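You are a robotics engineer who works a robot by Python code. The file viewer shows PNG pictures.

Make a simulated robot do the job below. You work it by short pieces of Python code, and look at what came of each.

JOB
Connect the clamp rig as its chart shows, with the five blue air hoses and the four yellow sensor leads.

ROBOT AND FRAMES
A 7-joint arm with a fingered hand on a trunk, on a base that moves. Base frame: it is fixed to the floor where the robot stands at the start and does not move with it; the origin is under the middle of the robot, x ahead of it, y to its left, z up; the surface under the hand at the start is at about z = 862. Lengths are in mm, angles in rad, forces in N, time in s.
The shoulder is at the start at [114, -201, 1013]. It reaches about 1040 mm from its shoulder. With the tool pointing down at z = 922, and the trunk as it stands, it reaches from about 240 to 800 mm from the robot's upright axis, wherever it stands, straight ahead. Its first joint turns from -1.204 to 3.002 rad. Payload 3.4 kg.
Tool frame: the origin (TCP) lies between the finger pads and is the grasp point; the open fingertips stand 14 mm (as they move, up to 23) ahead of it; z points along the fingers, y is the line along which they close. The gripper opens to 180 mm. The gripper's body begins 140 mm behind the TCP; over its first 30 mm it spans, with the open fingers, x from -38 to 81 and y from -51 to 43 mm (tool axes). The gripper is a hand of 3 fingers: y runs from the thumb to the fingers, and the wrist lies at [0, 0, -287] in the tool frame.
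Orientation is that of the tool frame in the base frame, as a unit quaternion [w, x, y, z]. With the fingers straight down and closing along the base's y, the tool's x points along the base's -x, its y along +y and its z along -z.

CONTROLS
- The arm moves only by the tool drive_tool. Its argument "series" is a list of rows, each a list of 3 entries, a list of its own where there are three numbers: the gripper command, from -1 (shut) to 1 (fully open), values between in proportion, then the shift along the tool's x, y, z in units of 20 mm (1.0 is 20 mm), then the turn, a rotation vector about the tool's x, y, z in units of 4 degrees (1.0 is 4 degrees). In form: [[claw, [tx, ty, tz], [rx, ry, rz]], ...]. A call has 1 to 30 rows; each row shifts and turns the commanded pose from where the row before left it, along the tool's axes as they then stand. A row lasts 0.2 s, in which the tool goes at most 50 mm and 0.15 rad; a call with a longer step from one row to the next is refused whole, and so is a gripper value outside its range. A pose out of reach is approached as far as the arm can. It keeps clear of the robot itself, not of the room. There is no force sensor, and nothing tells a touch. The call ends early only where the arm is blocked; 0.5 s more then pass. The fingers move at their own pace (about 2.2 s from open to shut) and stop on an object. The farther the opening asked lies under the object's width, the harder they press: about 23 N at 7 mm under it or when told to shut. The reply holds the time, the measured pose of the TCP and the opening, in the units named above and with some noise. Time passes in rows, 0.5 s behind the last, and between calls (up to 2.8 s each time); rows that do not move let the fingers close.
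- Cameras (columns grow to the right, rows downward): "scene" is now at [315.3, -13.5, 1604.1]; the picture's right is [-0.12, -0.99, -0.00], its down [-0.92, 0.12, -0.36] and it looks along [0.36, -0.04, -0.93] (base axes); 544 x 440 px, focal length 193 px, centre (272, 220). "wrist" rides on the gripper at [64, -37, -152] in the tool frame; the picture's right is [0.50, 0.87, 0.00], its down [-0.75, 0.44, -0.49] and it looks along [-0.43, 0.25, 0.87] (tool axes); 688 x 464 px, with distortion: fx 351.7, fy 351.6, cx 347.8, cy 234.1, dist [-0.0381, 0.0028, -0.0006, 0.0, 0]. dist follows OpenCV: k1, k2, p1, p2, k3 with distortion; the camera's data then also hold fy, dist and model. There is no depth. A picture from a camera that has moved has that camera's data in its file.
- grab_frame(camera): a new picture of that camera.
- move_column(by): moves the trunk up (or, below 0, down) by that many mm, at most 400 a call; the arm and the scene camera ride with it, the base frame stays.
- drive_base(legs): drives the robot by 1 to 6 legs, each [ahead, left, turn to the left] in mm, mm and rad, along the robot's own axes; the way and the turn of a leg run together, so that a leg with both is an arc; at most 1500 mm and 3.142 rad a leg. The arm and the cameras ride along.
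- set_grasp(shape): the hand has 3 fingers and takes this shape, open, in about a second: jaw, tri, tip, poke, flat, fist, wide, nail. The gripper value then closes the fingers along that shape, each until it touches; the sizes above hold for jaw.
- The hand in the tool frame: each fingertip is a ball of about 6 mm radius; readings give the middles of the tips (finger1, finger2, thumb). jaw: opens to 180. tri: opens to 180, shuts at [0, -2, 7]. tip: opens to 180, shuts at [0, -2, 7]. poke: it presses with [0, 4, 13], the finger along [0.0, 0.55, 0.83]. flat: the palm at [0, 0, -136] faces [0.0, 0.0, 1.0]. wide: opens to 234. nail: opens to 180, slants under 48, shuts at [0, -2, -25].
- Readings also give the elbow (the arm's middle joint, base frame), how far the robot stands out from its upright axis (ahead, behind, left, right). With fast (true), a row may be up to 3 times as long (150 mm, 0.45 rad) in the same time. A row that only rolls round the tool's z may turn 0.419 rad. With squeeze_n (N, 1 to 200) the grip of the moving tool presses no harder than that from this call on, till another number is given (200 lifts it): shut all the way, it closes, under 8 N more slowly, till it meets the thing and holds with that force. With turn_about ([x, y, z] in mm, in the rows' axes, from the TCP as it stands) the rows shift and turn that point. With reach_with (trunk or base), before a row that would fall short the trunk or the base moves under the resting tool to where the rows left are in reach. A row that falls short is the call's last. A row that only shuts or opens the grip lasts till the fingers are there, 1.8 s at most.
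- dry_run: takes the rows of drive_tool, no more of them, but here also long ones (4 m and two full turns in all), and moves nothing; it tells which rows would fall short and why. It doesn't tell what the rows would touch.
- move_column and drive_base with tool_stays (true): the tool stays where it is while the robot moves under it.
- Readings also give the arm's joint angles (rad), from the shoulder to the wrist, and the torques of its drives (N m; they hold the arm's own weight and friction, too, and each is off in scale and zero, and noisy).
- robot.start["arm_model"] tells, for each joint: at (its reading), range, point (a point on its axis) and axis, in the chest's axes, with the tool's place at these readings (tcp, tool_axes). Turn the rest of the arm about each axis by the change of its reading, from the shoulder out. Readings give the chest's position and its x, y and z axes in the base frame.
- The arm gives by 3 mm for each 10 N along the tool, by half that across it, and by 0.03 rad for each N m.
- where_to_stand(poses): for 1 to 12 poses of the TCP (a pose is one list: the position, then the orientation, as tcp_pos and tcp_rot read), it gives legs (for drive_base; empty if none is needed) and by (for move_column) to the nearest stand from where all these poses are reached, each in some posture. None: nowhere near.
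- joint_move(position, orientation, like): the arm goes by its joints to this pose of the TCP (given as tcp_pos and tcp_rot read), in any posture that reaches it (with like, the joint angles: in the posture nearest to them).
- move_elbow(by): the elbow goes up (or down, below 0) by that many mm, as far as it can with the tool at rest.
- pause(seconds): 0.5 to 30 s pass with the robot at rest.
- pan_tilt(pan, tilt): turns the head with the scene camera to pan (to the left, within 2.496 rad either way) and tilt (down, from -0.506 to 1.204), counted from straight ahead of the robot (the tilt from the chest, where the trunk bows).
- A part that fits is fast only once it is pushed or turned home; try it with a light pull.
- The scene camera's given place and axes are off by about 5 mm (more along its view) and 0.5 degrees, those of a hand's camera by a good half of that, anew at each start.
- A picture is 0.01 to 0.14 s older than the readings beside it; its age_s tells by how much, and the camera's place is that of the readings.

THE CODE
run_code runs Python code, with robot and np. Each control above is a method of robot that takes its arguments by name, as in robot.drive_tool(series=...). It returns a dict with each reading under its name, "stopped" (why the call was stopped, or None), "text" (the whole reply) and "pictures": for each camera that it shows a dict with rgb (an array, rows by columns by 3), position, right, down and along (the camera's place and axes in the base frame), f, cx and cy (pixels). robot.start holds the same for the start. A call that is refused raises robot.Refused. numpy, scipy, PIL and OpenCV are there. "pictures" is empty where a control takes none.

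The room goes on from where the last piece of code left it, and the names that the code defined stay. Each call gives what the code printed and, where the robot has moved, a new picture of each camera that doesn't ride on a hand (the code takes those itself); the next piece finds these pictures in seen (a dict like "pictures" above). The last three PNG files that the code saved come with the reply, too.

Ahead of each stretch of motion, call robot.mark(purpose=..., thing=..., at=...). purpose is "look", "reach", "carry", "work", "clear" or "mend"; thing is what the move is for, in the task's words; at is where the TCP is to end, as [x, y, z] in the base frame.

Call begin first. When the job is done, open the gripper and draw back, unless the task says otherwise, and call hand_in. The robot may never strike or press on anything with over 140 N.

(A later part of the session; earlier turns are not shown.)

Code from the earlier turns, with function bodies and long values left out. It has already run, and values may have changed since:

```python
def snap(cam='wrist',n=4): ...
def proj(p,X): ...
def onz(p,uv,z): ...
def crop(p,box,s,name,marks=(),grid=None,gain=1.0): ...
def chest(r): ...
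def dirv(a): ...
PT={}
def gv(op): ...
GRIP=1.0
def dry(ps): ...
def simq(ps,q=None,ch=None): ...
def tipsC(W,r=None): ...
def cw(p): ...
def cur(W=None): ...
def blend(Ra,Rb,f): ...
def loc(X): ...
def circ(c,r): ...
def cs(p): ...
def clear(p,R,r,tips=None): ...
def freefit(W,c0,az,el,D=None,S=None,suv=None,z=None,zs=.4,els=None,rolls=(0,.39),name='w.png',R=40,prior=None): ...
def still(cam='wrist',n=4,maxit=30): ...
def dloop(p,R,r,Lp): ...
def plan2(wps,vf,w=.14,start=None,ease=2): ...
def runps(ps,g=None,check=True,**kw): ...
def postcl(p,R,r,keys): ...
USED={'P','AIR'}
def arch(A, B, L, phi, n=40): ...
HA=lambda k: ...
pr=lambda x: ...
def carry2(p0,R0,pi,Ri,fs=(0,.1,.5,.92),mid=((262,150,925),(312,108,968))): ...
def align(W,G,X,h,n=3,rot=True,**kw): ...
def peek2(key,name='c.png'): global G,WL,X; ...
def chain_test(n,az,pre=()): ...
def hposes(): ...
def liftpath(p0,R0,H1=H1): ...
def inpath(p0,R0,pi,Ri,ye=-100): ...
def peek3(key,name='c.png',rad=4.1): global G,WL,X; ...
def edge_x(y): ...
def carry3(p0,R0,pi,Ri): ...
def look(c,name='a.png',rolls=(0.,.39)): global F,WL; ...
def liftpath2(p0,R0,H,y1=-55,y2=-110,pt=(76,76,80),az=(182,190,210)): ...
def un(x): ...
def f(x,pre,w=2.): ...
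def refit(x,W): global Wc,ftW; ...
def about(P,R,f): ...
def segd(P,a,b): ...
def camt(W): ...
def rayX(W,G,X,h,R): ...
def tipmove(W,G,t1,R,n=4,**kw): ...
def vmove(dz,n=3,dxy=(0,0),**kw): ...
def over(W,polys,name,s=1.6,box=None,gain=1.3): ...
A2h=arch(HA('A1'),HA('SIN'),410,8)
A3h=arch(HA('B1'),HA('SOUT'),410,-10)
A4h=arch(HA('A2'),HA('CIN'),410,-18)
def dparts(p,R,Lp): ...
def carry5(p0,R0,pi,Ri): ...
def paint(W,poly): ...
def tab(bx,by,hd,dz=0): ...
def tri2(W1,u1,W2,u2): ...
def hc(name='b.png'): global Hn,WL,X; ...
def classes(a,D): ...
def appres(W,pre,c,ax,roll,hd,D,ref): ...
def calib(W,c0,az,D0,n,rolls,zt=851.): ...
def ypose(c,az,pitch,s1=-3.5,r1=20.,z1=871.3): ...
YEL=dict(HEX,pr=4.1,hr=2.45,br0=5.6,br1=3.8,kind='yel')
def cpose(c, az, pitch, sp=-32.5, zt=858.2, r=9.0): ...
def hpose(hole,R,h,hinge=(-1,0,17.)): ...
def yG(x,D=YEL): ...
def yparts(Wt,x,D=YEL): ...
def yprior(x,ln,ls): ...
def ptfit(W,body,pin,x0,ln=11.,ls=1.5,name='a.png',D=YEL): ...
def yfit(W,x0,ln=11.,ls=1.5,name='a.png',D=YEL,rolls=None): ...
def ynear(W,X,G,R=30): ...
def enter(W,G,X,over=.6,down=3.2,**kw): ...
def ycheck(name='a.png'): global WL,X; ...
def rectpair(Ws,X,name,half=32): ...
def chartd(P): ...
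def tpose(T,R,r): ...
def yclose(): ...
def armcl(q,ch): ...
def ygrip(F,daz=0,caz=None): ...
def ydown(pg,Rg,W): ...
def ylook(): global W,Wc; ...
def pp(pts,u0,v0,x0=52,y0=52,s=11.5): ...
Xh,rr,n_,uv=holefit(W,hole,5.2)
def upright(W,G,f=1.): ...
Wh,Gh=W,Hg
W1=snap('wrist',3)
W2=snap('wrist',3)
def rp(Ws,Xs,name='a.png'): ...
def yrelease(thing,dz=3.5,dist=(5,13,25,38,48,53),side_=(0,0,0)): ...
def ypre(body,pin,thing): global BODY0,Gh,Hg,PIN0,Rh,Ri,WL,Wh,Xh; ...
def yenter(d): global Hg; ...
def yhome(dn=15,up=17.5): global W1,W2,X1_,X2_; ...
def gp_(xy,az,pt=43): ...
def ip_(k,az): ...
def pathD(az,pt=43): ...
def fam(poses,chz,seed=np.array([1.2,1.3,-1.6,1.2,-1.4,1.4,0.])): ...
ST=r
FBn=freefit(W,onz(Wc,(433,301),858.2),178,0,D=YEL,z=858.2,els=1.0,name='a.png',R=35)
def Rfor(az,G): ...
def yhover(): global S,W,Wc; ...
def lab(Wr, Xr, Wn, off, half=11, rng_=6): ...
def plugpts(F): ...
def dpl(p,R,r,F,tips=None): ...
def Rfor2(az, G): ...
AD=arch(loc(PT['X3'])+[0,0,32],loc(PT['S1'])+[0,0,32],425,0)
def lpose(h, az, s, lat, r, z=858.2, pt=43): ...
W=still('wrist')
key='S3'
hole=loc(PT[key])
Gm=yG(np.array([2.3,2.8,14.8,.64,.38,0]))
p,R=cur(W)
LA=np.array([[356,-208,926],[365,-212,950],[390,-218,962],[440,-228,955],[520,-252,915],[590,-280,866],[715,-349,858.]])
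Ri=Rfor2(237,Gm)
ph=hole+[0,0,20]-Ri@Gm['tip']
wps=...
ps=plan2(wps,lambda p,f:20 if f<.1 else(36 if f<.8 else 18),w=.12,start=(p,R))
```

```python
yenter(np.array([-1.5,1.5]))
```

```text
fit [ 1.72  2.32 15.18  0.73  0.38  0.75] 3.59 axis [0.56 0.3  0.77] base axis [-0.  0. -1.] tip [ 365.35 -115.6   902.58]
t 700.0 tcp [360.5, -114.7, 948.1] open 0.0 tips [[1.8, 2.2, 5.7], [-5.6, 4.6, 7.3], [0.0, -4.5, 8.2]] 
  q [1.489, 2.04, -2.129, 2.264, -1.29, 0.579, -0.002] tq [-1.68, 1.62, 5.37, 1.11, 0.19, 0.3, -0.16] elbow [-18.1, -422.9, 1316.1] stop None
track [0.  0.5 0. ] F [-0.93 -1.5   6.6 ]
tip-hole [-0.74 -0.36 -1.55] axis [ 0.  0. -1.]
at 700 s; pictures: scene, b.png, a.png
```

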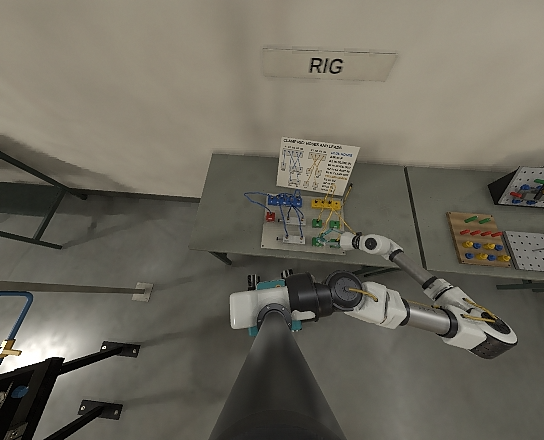

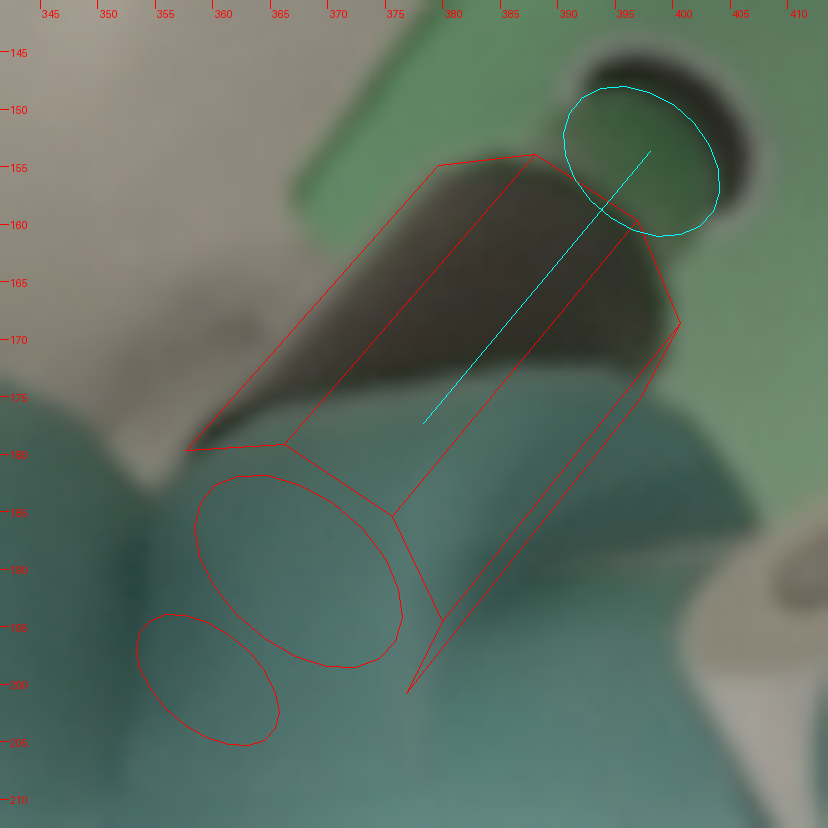

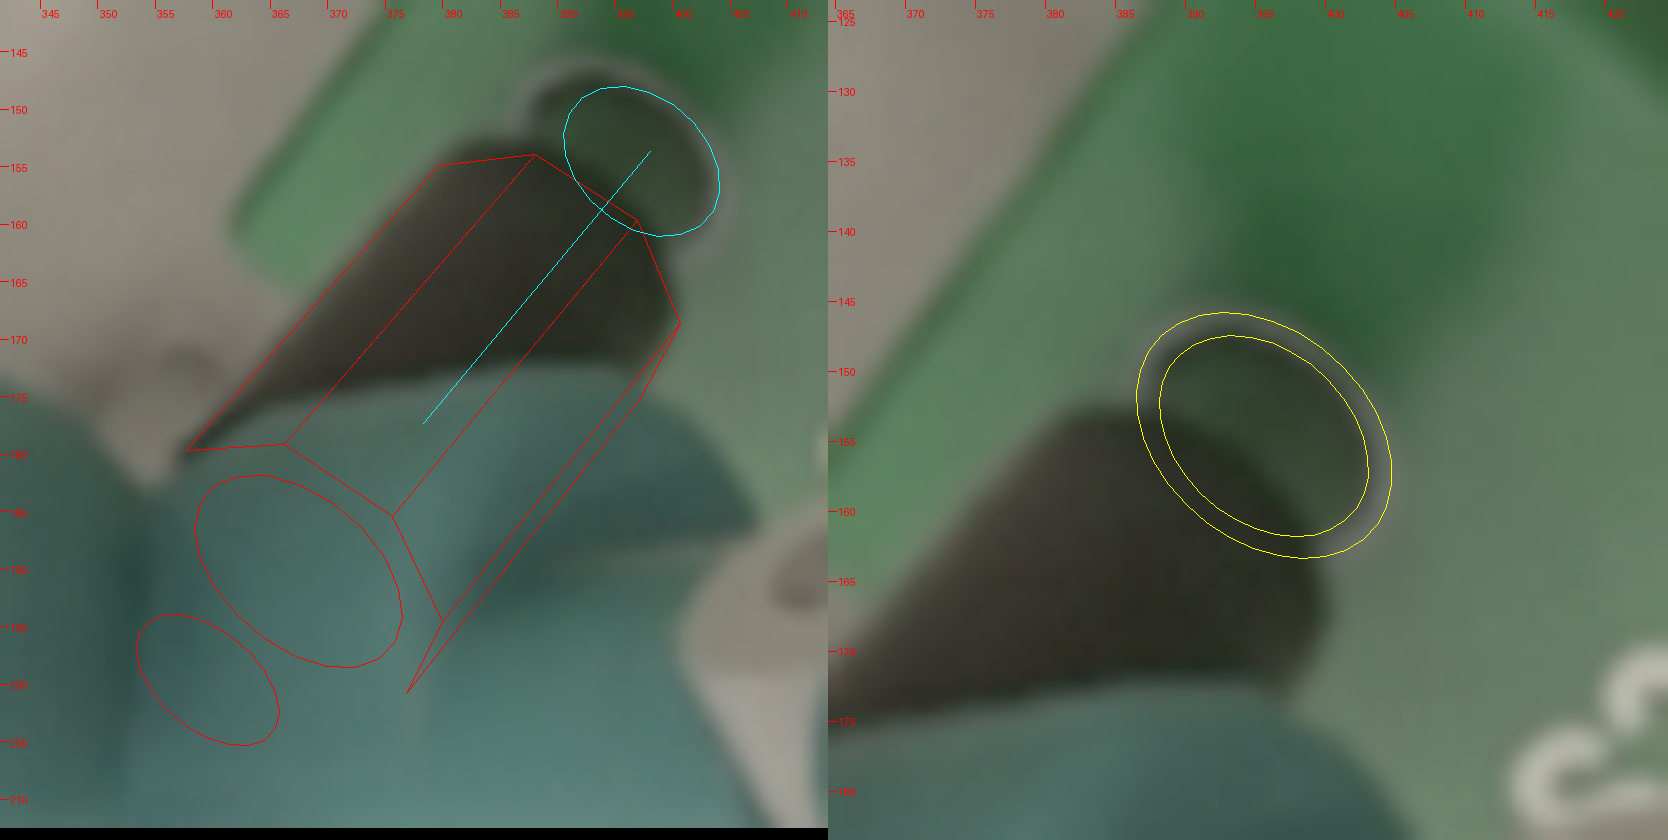

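```python
vmove(-6,3,dxy=(.4,0),squeeze_n=20);ycheck()
```

```text
t 700.9 tcp [361.3, -115.0, 943.4] open 0.0 tips [[1.8, 2.0, 6.1], [-5.6, 4.6, 7.3], [0.0, -4.5, 8.2]] 
  q [1.473, 2.042, -2.114, 2.267, -1.276, 0.576, -0.01] tq [-2.7, 2.14, 4.53, 0.03, -0.37, 0.62, -0.15] elbow [-17.2, -423.1, 1313.2] stop None
track [-0.5  0.   0. ] F [-0.35 -0.27  9.44]
tip-hole [-0.22  1.35 -7.42] axis [ 0.  0. -1.]
at 701 s; pictures: scene, a.png
```

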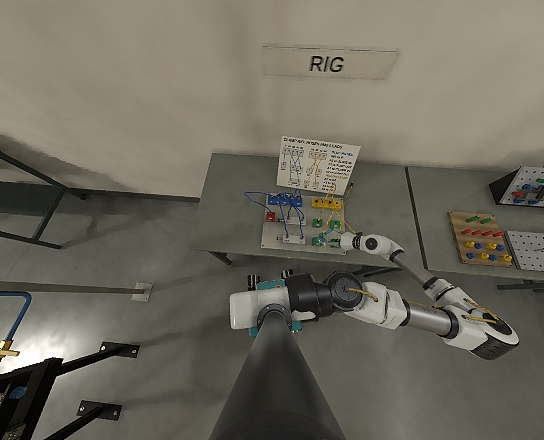

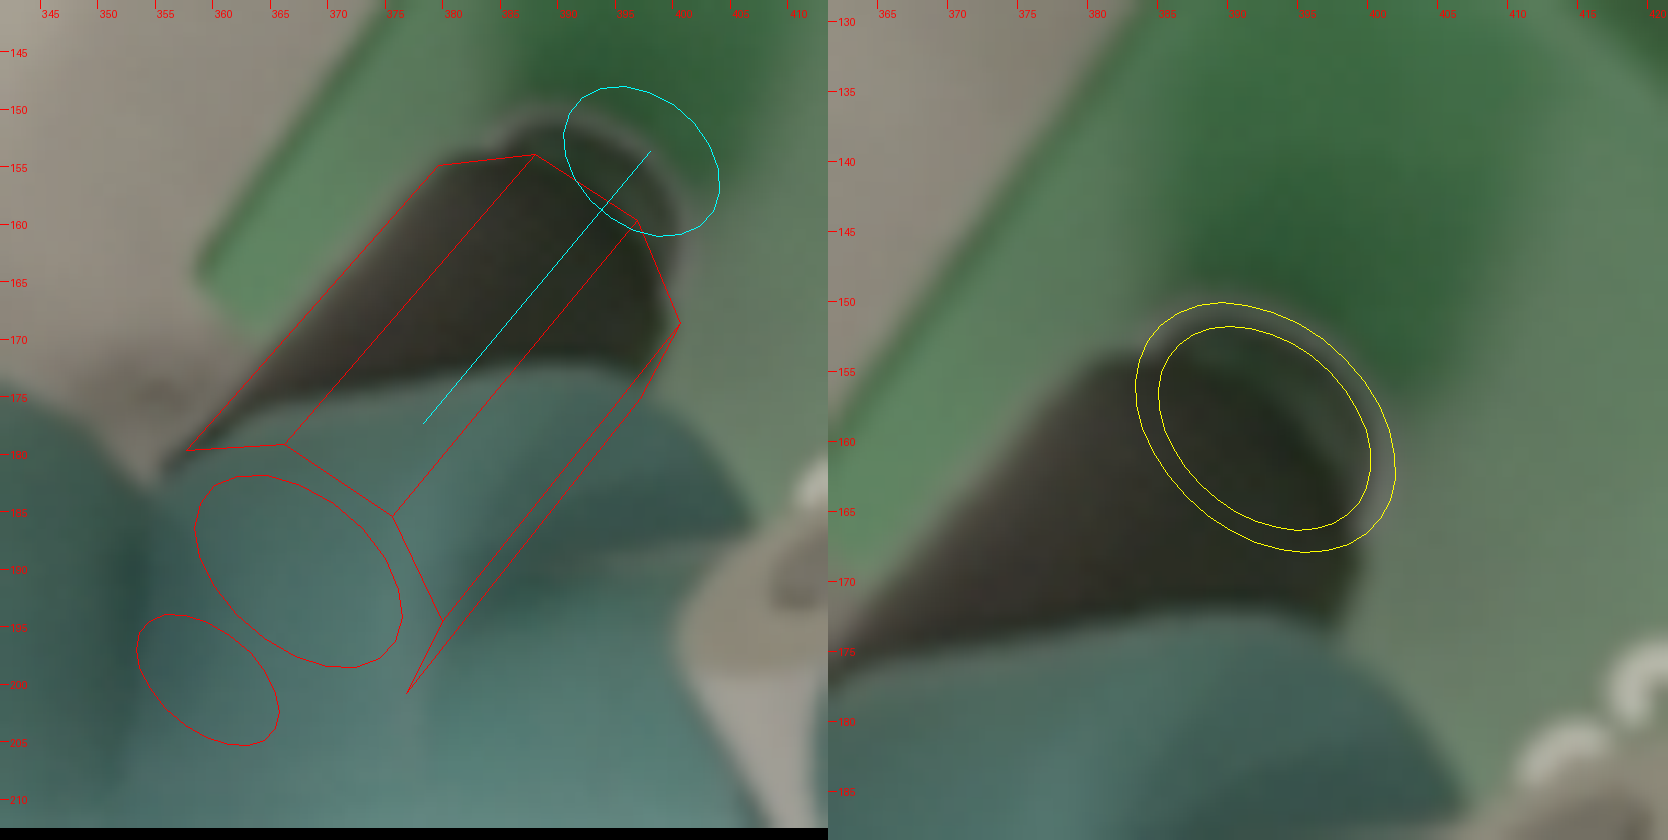

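```python
yhome(15,17)
rectpair([Wh,W1,W2],Xh,'b.png')
```

```text
t 702.4 tcp [361.6, -114.2, 933.2] open 0.0 tips [[-2.0, 0.9, 4.4], [-6.7, 1.4, 8.2], [0.2, -6.4, 8.0]] 
  q [1.478, 2.026, -2.155, 2.248, -1.262, 0.541, -0.047] tq [-5.7, 2.35, 1.14, -2.35, -1.71, 1.51, -0.2] elbow [-13.7, -425.1, 1311.8] stop None
push [-0.06 -0.73 20.29] [  0.8    1.39 -17.85]
t 704.1 tcp [361.6, -115.0, 939.7] open 0.0 tips [[-2.3, 2.2, 4.4], [-5.6, 3.2, 7.6], [0.3, -4.4, 7.5]] 
  q [1.454, 2.032, -2.105, 2.267, -1.285, 0.564, 0.002] tq [1.65, 2.44, 9.51, 4.26, 1.68, -1.02, -0.13] elbow [-10.1, -424.2, 1315.3] stop None
pull [-1.13 -0.37 -6.88] [  0.04   0.07 -10.05]
at 704 s; pictures: scene, a.png, b.png
```

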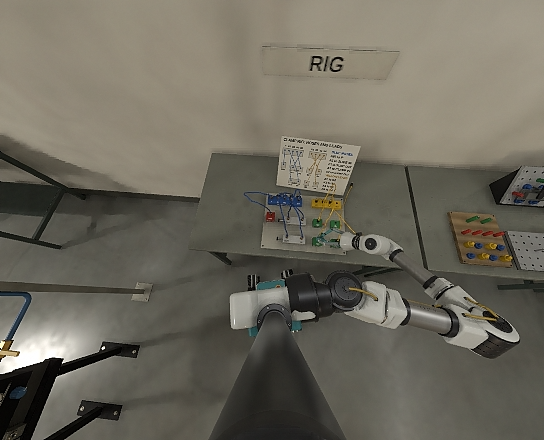

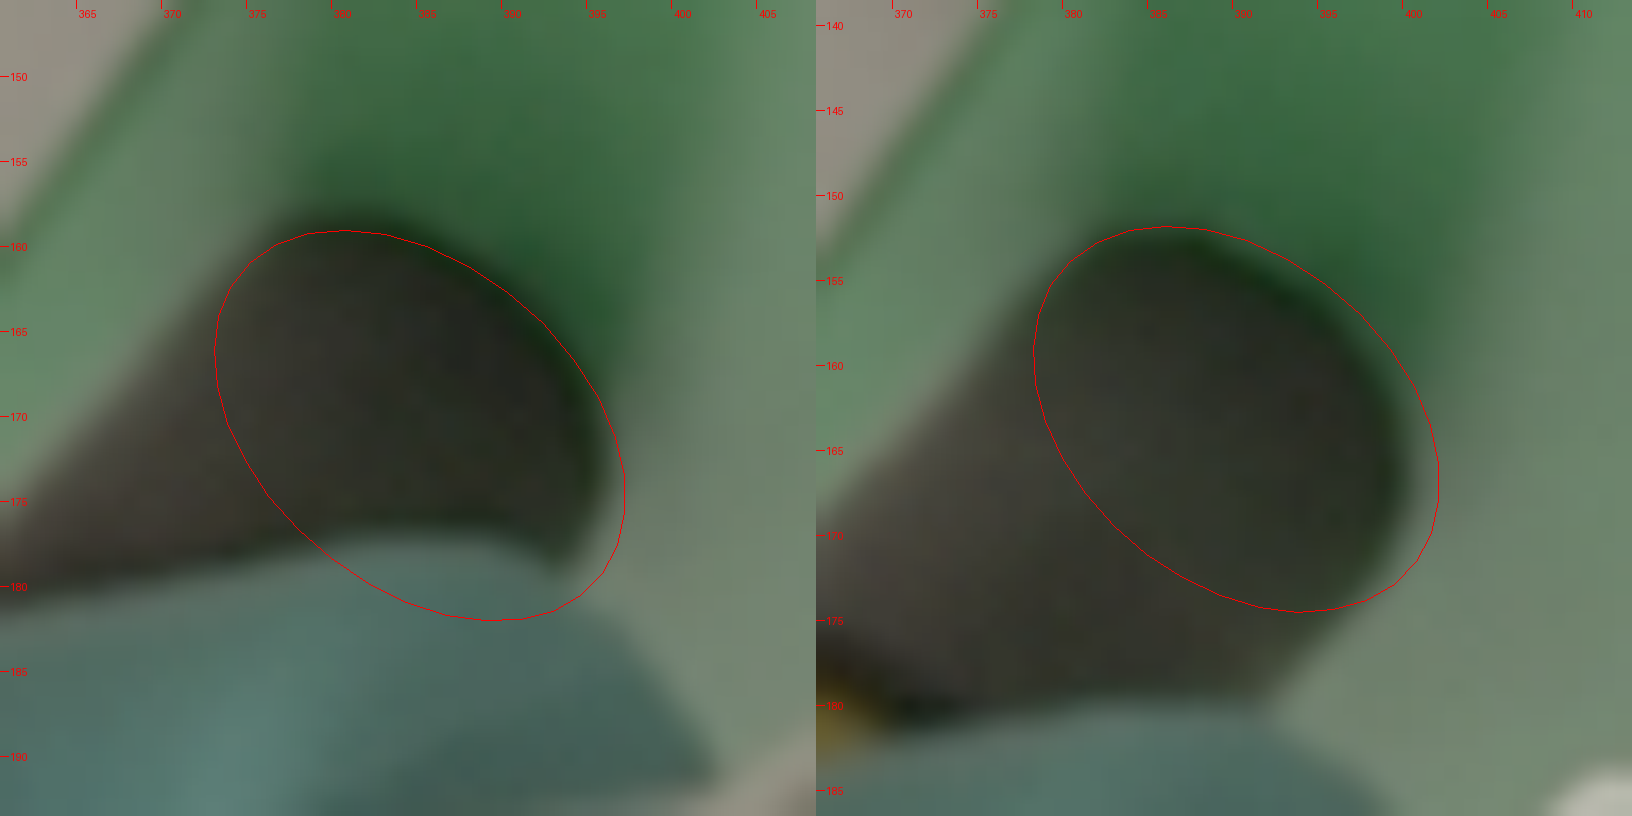

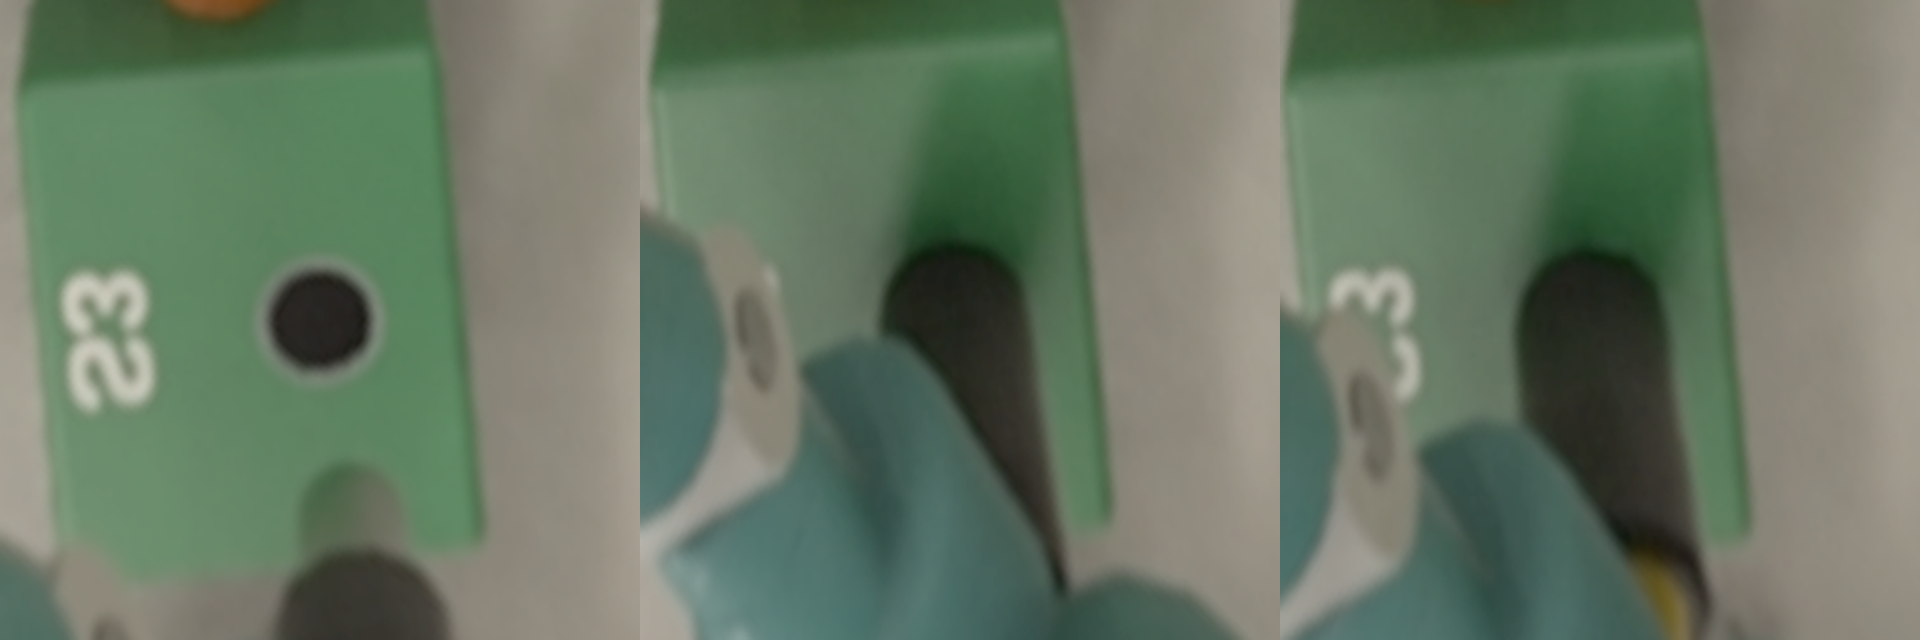

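```python
USED.add('S3')
yrelease('yellow lead X2-S3, plug in S3',dz=4,side_=(-10,-8,0))
W=still('wrist');Wc=cw(W);S=snap('scene',12)
over(Wc,[],'b.png',s=2)
crop(S,(295,155,405,270),9,None,gain=1.4,grid=5).save('s.png')
```

```text
t 706.9 tcp [335.4, -150.9, 978.5] open 24.4 tips [[16.2, 9.0, 6.9], [-15.8, 8.8, 6.8], [0.2, -18.9, 6.5]] 
  q [1.487, 2.217, -2.04, 2.276, -1.18, 0.744, -0.15] tq [-3.64, 2.12, 7.25, 1.55, 0.86, 0.13, -0.22] elbow [-80.1, -398.7, 1324.6] stop None
  rows 9 err [0.88 0.97 1.77] [ 0.11 -0.22 -0.14]
at 707 s; pictures: scene, b.png, s.png
```

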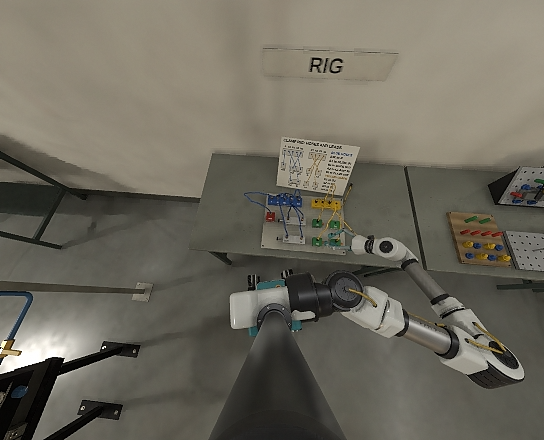

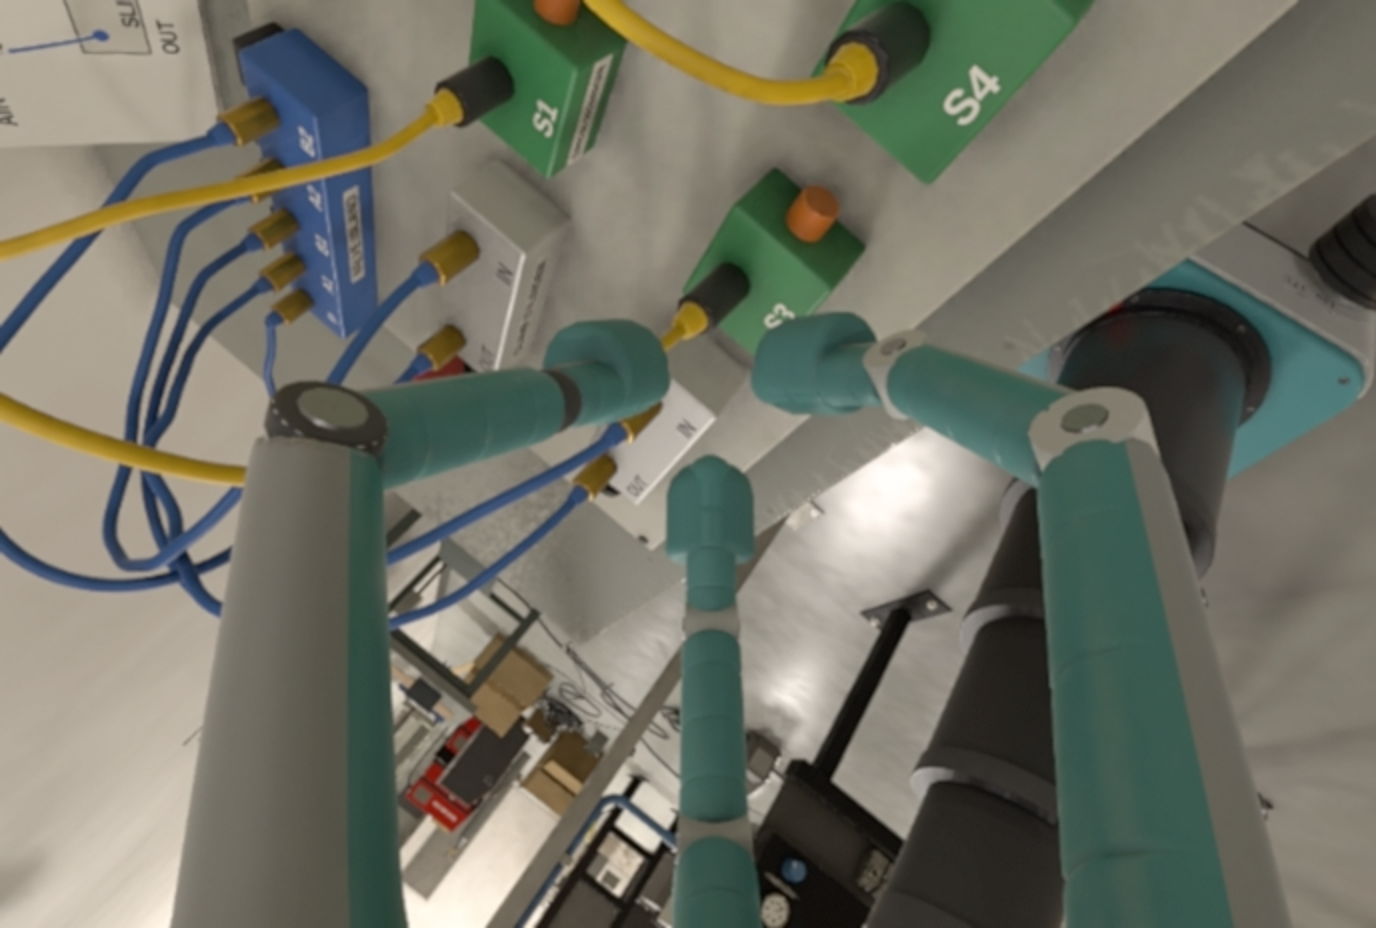

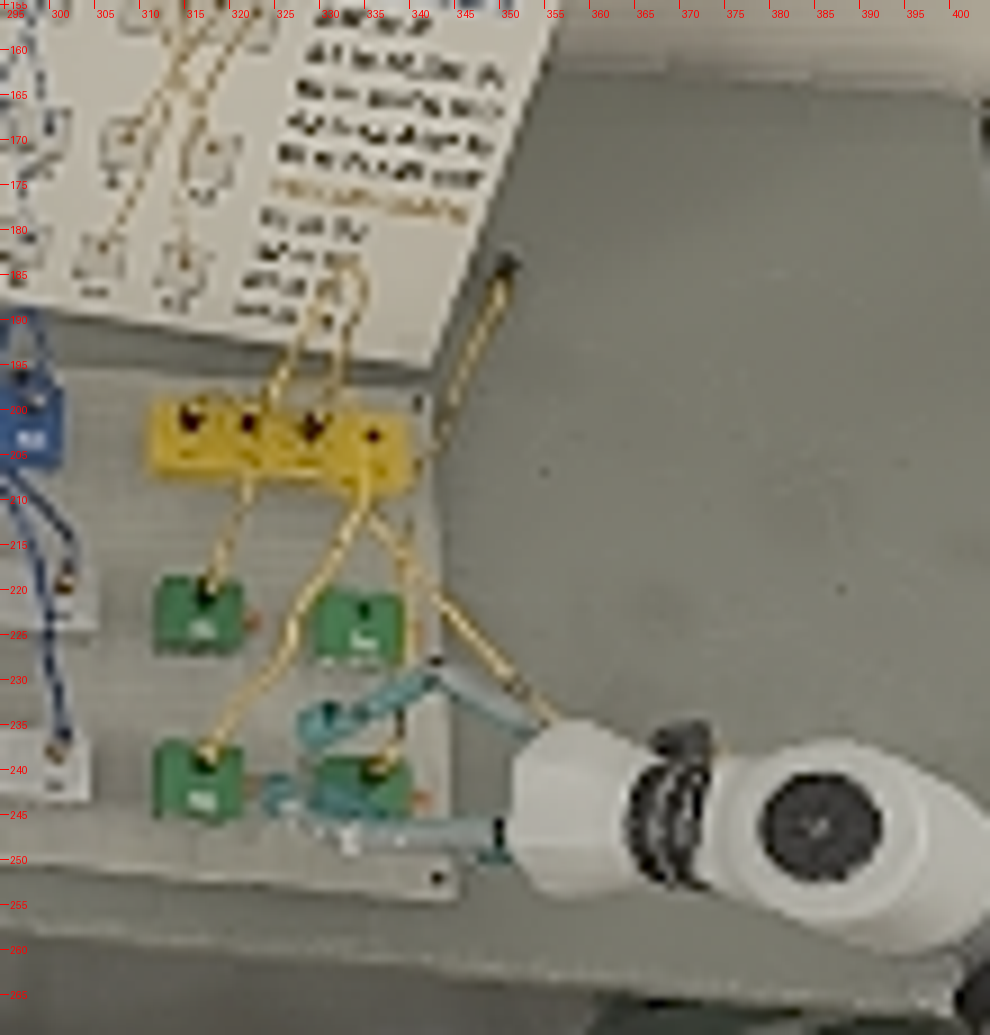

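```python
Sc=cs(S)
obsC=np.array([(317.5,237),(322,231),(326,225.5),(327.5,221),(331,216),(334.5,210),(335.3,205.5)]);obsD=np.array([(318.5,217),(321.5,210),(325,197),(328,190),(332,183),(335,186),(332.5,194)])
def fitarch(k1,k2,obs):
    best=None
    for phi in range(-60,61,3):
        A_=arch(loc(PT[k1])+[0,0,32],loc(PT[k2])+[0,0,32],425,phi,100);uv=proj(Sc,A_);e=np.linalg.norm(obs[:,None]-uv[None],axis=2).min(1).mean()
        if best is None or e<best[0]: best=(e,phi,A_)
    print(k1,k2,round(best[0],2),best[1],best[2][50].round(0));return best[2]
AC=fitarch('S3','X2',obsC);AD=fitarch('S1','X3',obsD)
over(Sc,[(AC,'red'),(AD,'cyan')],'s.png',s=9,box=(295,165,385,260))
over(Wc,[(AC,'red'),(AD,'cyan')],'b.png',s=1.5)
hB=np.array([349.3,-397.8])
for az in(210,220,230,240):
    a,Ra=lpose(hB,az,-15,0,14,z=870);m,q=fam([(a,Ra)],chest(ST))[0];print(az,dparts(a,Ra,AC),dparts(a,Ra,AD),round(m,2),q.round(2),clear(a,Ra,22),postcl(a,Ra,22,USED),dloop(a,Ra,22,LA))
```

```text
S3 X2 1.63 -9 [ 476. -157. 1075.]
S1 X3 1.47 12 [ 554. -130. 1088.]
210 [205, 179, 212, 48, 220] [228, 174, 191, 55, 222] 0.2 [ 1.34  1.26 -1.9   1.39 -1.74  1.81  0.82] {'table': 9.8} {} 59.0
220 [195, 164, 197, 16, 199] [226, 168, 179, 42, 205] 0.2 [ 1.34  1.27 -1.9   1.52 -1.85  1.81  0.78] {'table': 9.8} {} 42.0
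230 [186, 150, 187, -9, 180] [223, 165, 173, 38, 192] 0.2 [ 1.34  1.29 -1.9   1.65 -1.95  1.81  0.74] {'table': 9.8} {} 29.0
240 [180, 141, 180, -25, 164] [219, 168, 174, 35, 184] 0.2 [ 1.32  1.32 -1.88  1.77 -2.07  1.81  0.69] {'table': 9.8} {} 19.0
at 707 s; pictures: s.png, b.png
```

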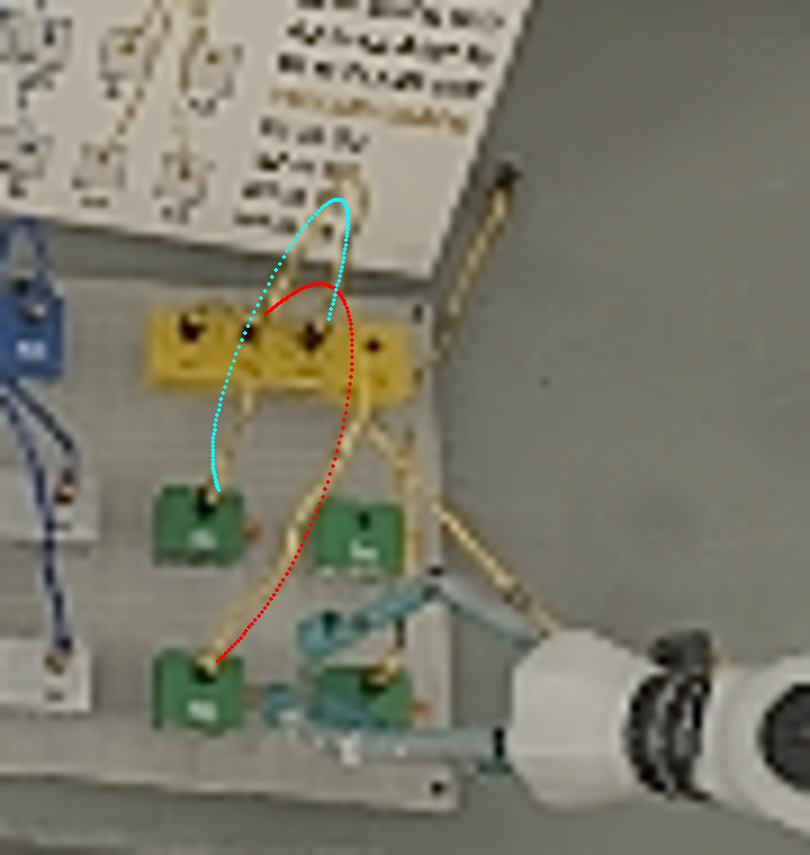

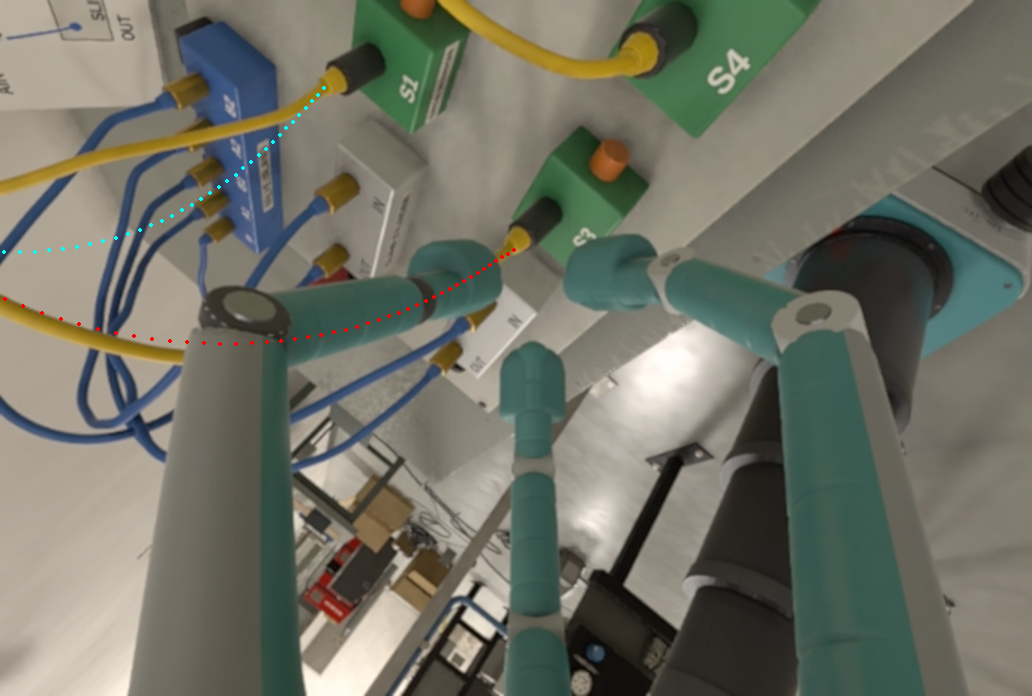

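```python
THING='yellow lead X1-S2, free plug'
azB=220;pg,Rg=lpose(hB+18*np.array(dirv(58)),azB,0,3,22);p,R=cur(W)
wps=[(np.array([315,-215,1012.]),blend(R,Rg,.08)),(np.array([330,-350,1000.]),blend(R,Rg,.45)),(pg+[-2,-12,70],blend(R,Rg,.88)),(pg+[0,-3,34],Rg),(pg+[0,0,16],Rg)]
ps=plan2(wps,lambda p,f:40 if f<.8 else 16,w=.14,start=(p,R));Q=simq(ps)
for (a,Ra),(q,e,el_) in list(zip(ps,Q))[::2]+[(ps[-1],Q[-1])]: print('  ',a.round(0),q.round(2),round(e,1),clear(a,Ra,23),dloop(a,Ra,23,AC),dloop(a,Ra,23,AD),dloop(a,Ra,23,LA),postcl(a,Ra,23,USED))
print(dry(ps),len(ps))
```

```text
[ 336. -151.  978.] [ 1.45  2.19 -2.03  2.26 -1.15  0.72 -0.18] 0.0 {} 25.0 112.0 49.0 {}
   [ 326. -186.  994.] [ 1.34  2.23 -1.87  2.24 -1.11  0.8  -0.17] 0.0 {} 60.0 139.0 44.0 {}
   [ 321. -263. 1007.] [ 1.17  2.2  -1.59  2.15 -1.18  0.99 -0.  ] 0.0 {} 126.0 197.0 66.0 {}
   [ 328. -324.  999.] [ 1.    2.07 -1.37  2.04 -1.34  1.17  0.22] 0.0 {} 160.0 236.0 100.0 {}
   [ 337. -361.  981.] [ 0.85  1.89 -1.18  1.94 -1.54  1.4   0.44] 0.0 {} 163.0 236.0 110.0 {}
   [ 347. -381.  957.] [ 0.73  1.65 -1.03  1.83 -1.75  1.7   0.61] 0.0 {} 131.0 166.0 91.0 {}
   [ 354. -389.  921.] [ 0.78  1.4  -1.11  1.66 -1.96  1.97  0.7 ] 0.0 {} 49.0 75.0 67.0 {}
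   [ 355. -383.  892.] [ 0.93  1.31 -1.35  1.57 -1.97  1.96  0.76] 0.0 {'table': 21.9} 14.0 44.0 44.0 {}
   [ 355. -382.  887.] [ 0.99  1.3  -1.44  1.56 -1.95  1.93  0.77] 0.0 {'table': 16.6} 12.0 42.0 41.0 {}
every row is in reach
fingertips at the last pose, as now bent (base frame): [[341.0, -394.0, 897.0], [345.0, -370.0, 877.0], [366.0, -395.0, 877.0]] 16
at 707 s; pictures: scene
```

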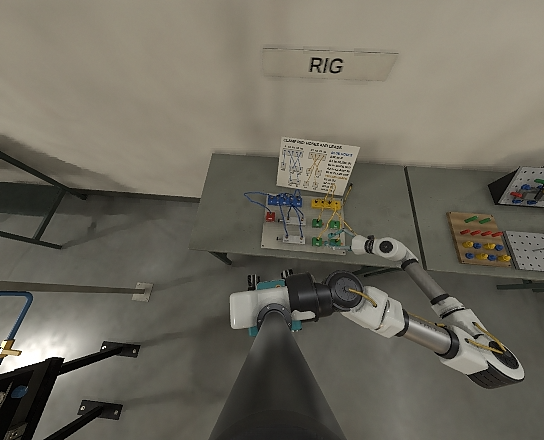

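```python
robot.mark(purpose='reach',thing=THING,at=pg.tolist())
runps(ps,gv(31),squeeze_n=12)
W=still('wrist');Wc=cw(W);tp=tipsC(W);print(tp.round(1));S=snap('scene',8)
over(Wc,[(circ([t[0],t[1],857],6.5),'lime') for t in tp[1:]],'b.png',s=2)
F=freefit(W,FBn['c'],175,0,D=YEL,z=858.2,els=1.0,name='a.png',R=35)
crop(S,(295,155,405,270),9,None,gain=1.4,grid=5).save('s.png')
```

```text
t 710.3 tcp [356.0, -383.0, 889.9] open 30.7 tips [[18.8, 11.0, 8.2], [-19.2, 11.2, 5.7], [0.3, -21.7, 6.9]] 
  q [0.918, 1.314, -1.346, 1.595, -1.977, 1.96, 0.775] tq [13.09, 11.57, 8.32, 0.27, 0.47, 0.68, -0.1] elbow [237.6, -399.7, 1249.1] stop None
  rows 15 err [ 0.75 -1.37  2.68] [-0.3   0.35  0.26]
[[ 339.6 -397.5  899.6]
 [ 345.6 -367.3  877.2]
 [ 369.4 -397.3  876.6]]
  fit [328.83, -400.79, 858.27, 175.6, -0.13, 0.51, 0.0, 0.0] 0.043
  fit [328.84, -400.82, 858.27, 175.68, -0.13, 0.92, -0.0, 0.0] 0.0424
at 710 s; pictures: scene, b.png, a.png, s.png
```

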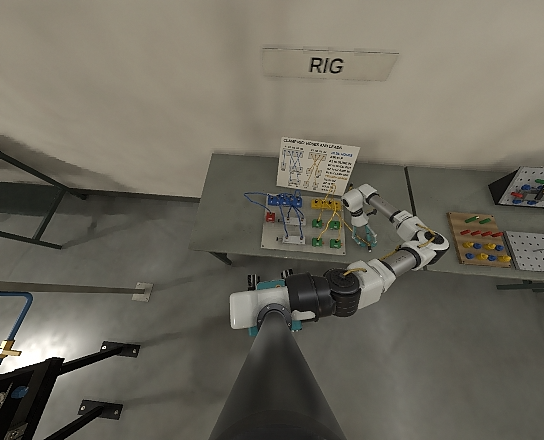

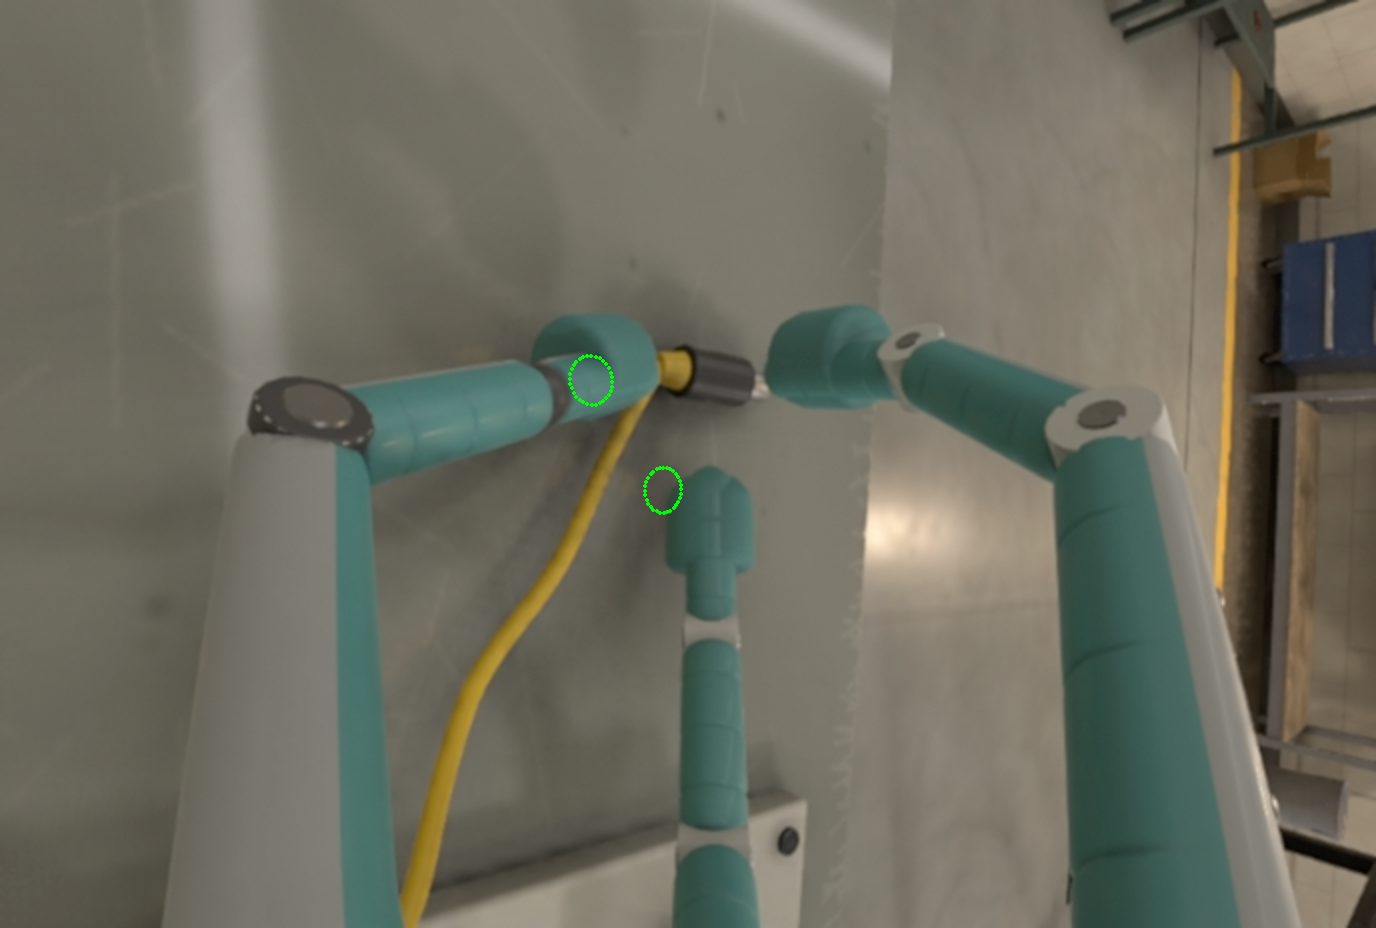

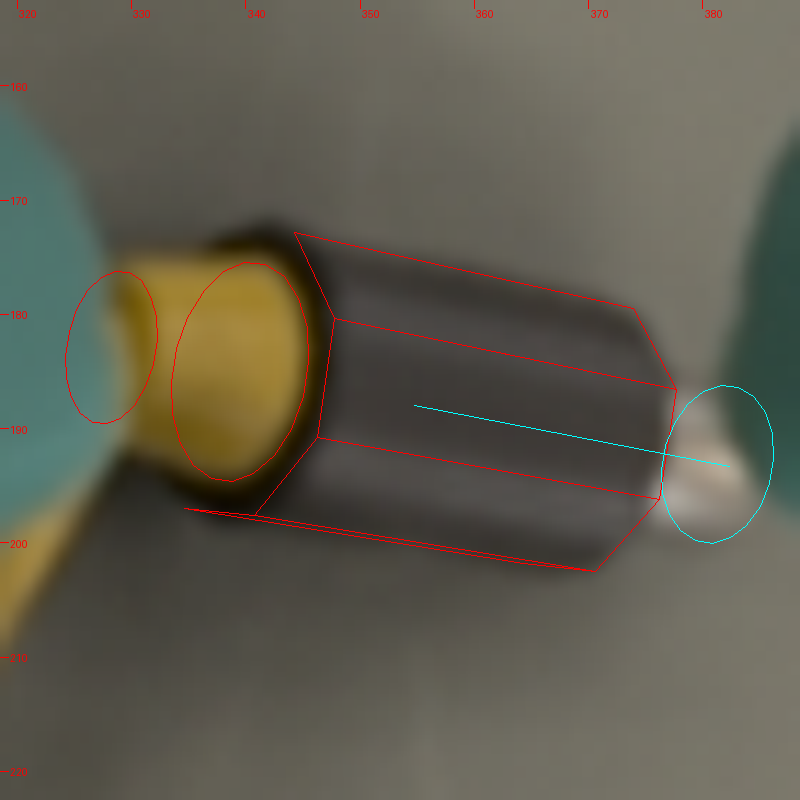

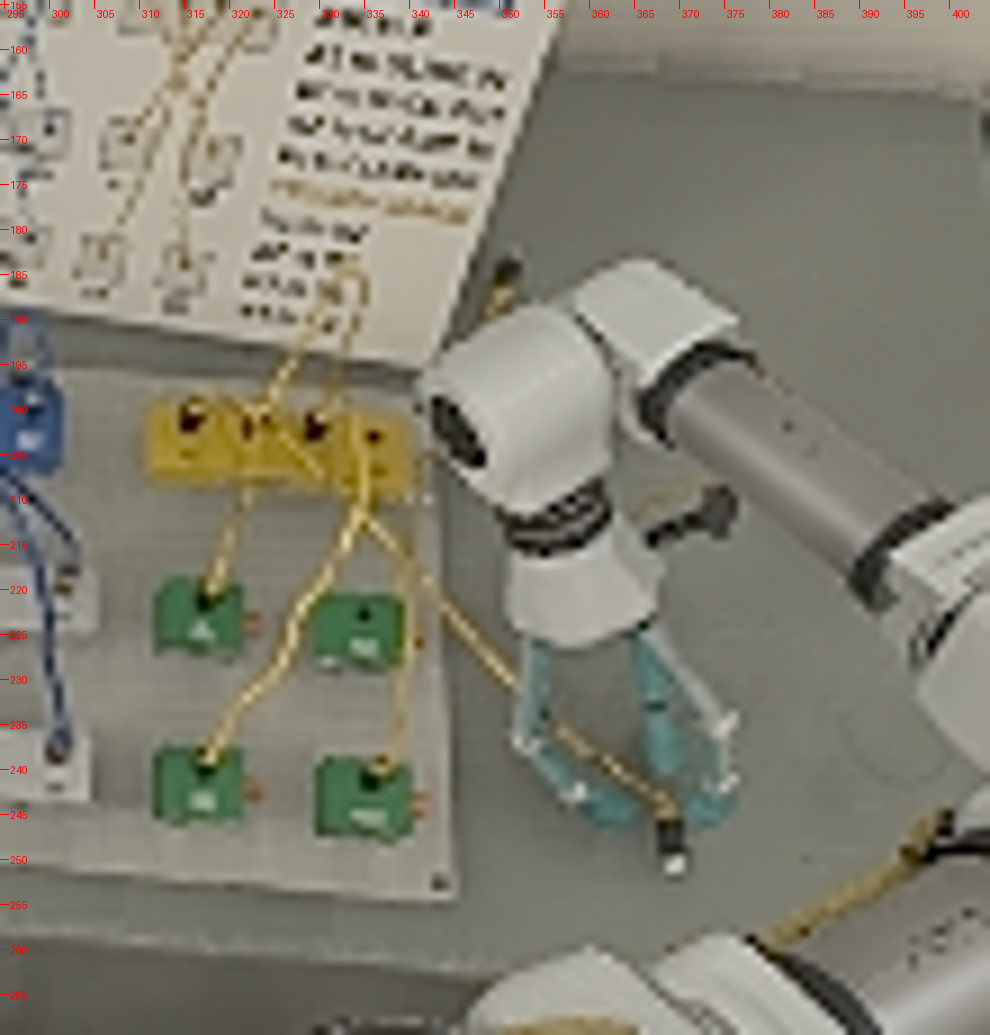

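```python
hB=(F['c']-19.9*F['ax'])[:2];cab=np.array([onz(Wc,uv,z) for uv,z in[((318,206),857.5),((298,247),857.5),((279,284),857.5)]]);print(hB,cab.round(1),[np.degrees(np.arctan2(*(hB-c_[:2])[::-1])).round(0)%360 for c_ in cab])
p,R=cur(W)
def lpose2(h,am,az,s,lat,r,z):
    return lpose(np.array(h)+s*np.array(dirv(am))+lat*np.array(dirv(am-90)),az,0,0,r,z)
kk=[(222,-19,4,22,870),(224,-14,5,22,862),(226,-8,6,22,859.3),(228,1,6,22,859),(229,10,5.5,22,859),(230,19,4,21,859),(230,27,2.5,19,859),(230,33,1.5,18.5,859),(230,35,1,18.5,859)]
ps=[(p,R)]+[lpose2(hB,232,az,s,l,r,z) for az,s,l,r,z in kk];print([dloop(a,Ra,20,AC) for a,Ra in ps])
robot.mark(purpose='work',thing='yellow lead X1-S2, straighten its free plug',at=ps[-1][0].tolist())
runps(ps,[gv(31)]*5+[gv(27)]+[gv(24)]*3,squeeze_n=12)
W=still('wrist');Wc=cw(W);tp=tipsC(W);print(tp.round(1))
over(Wc,[],'b.png',s=2)
```

```text
[ 348.68 -402.32] [[ 355.1 -389.1  857.5]
 [ 368.1 -366.7  857.5]
 [ 379.6 -348.1  857.5]] [np.float64(244.0), np.float64(241.0), np.float64(240.0)]
[13.0, 10.0, 8.0, 8.0, 12.0, 18.0, 25.0, 32.0, 38.0, 40.0]
t 712.7 tcp [324.9, -428.0, 870.6] open 20.0 tips [[10.1, 5.7, 5.7], [-12.6, 7.5, 6.2], [0.4, -15.2, 6.3]] 
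  q [0.855, 1.428, -1.388, 1.709, -2.082, 1.815, 0.674] tq [10.36, 13.8, 7.4, 0.47, 0.33, 0.39, -0.14] elbow [203.9, -416.8, 1267.8] stop None
  rows 9 err [-0.82  2.03 -0.14] [ 0.03 -0.41 -0.04]
[[ 317.4 -438.5  875.1]
 [ 315.7 -420.7  861.1]
 [ 335.6 -437.6  861.1]]
at 713 s; pictures: scene, b.png
```

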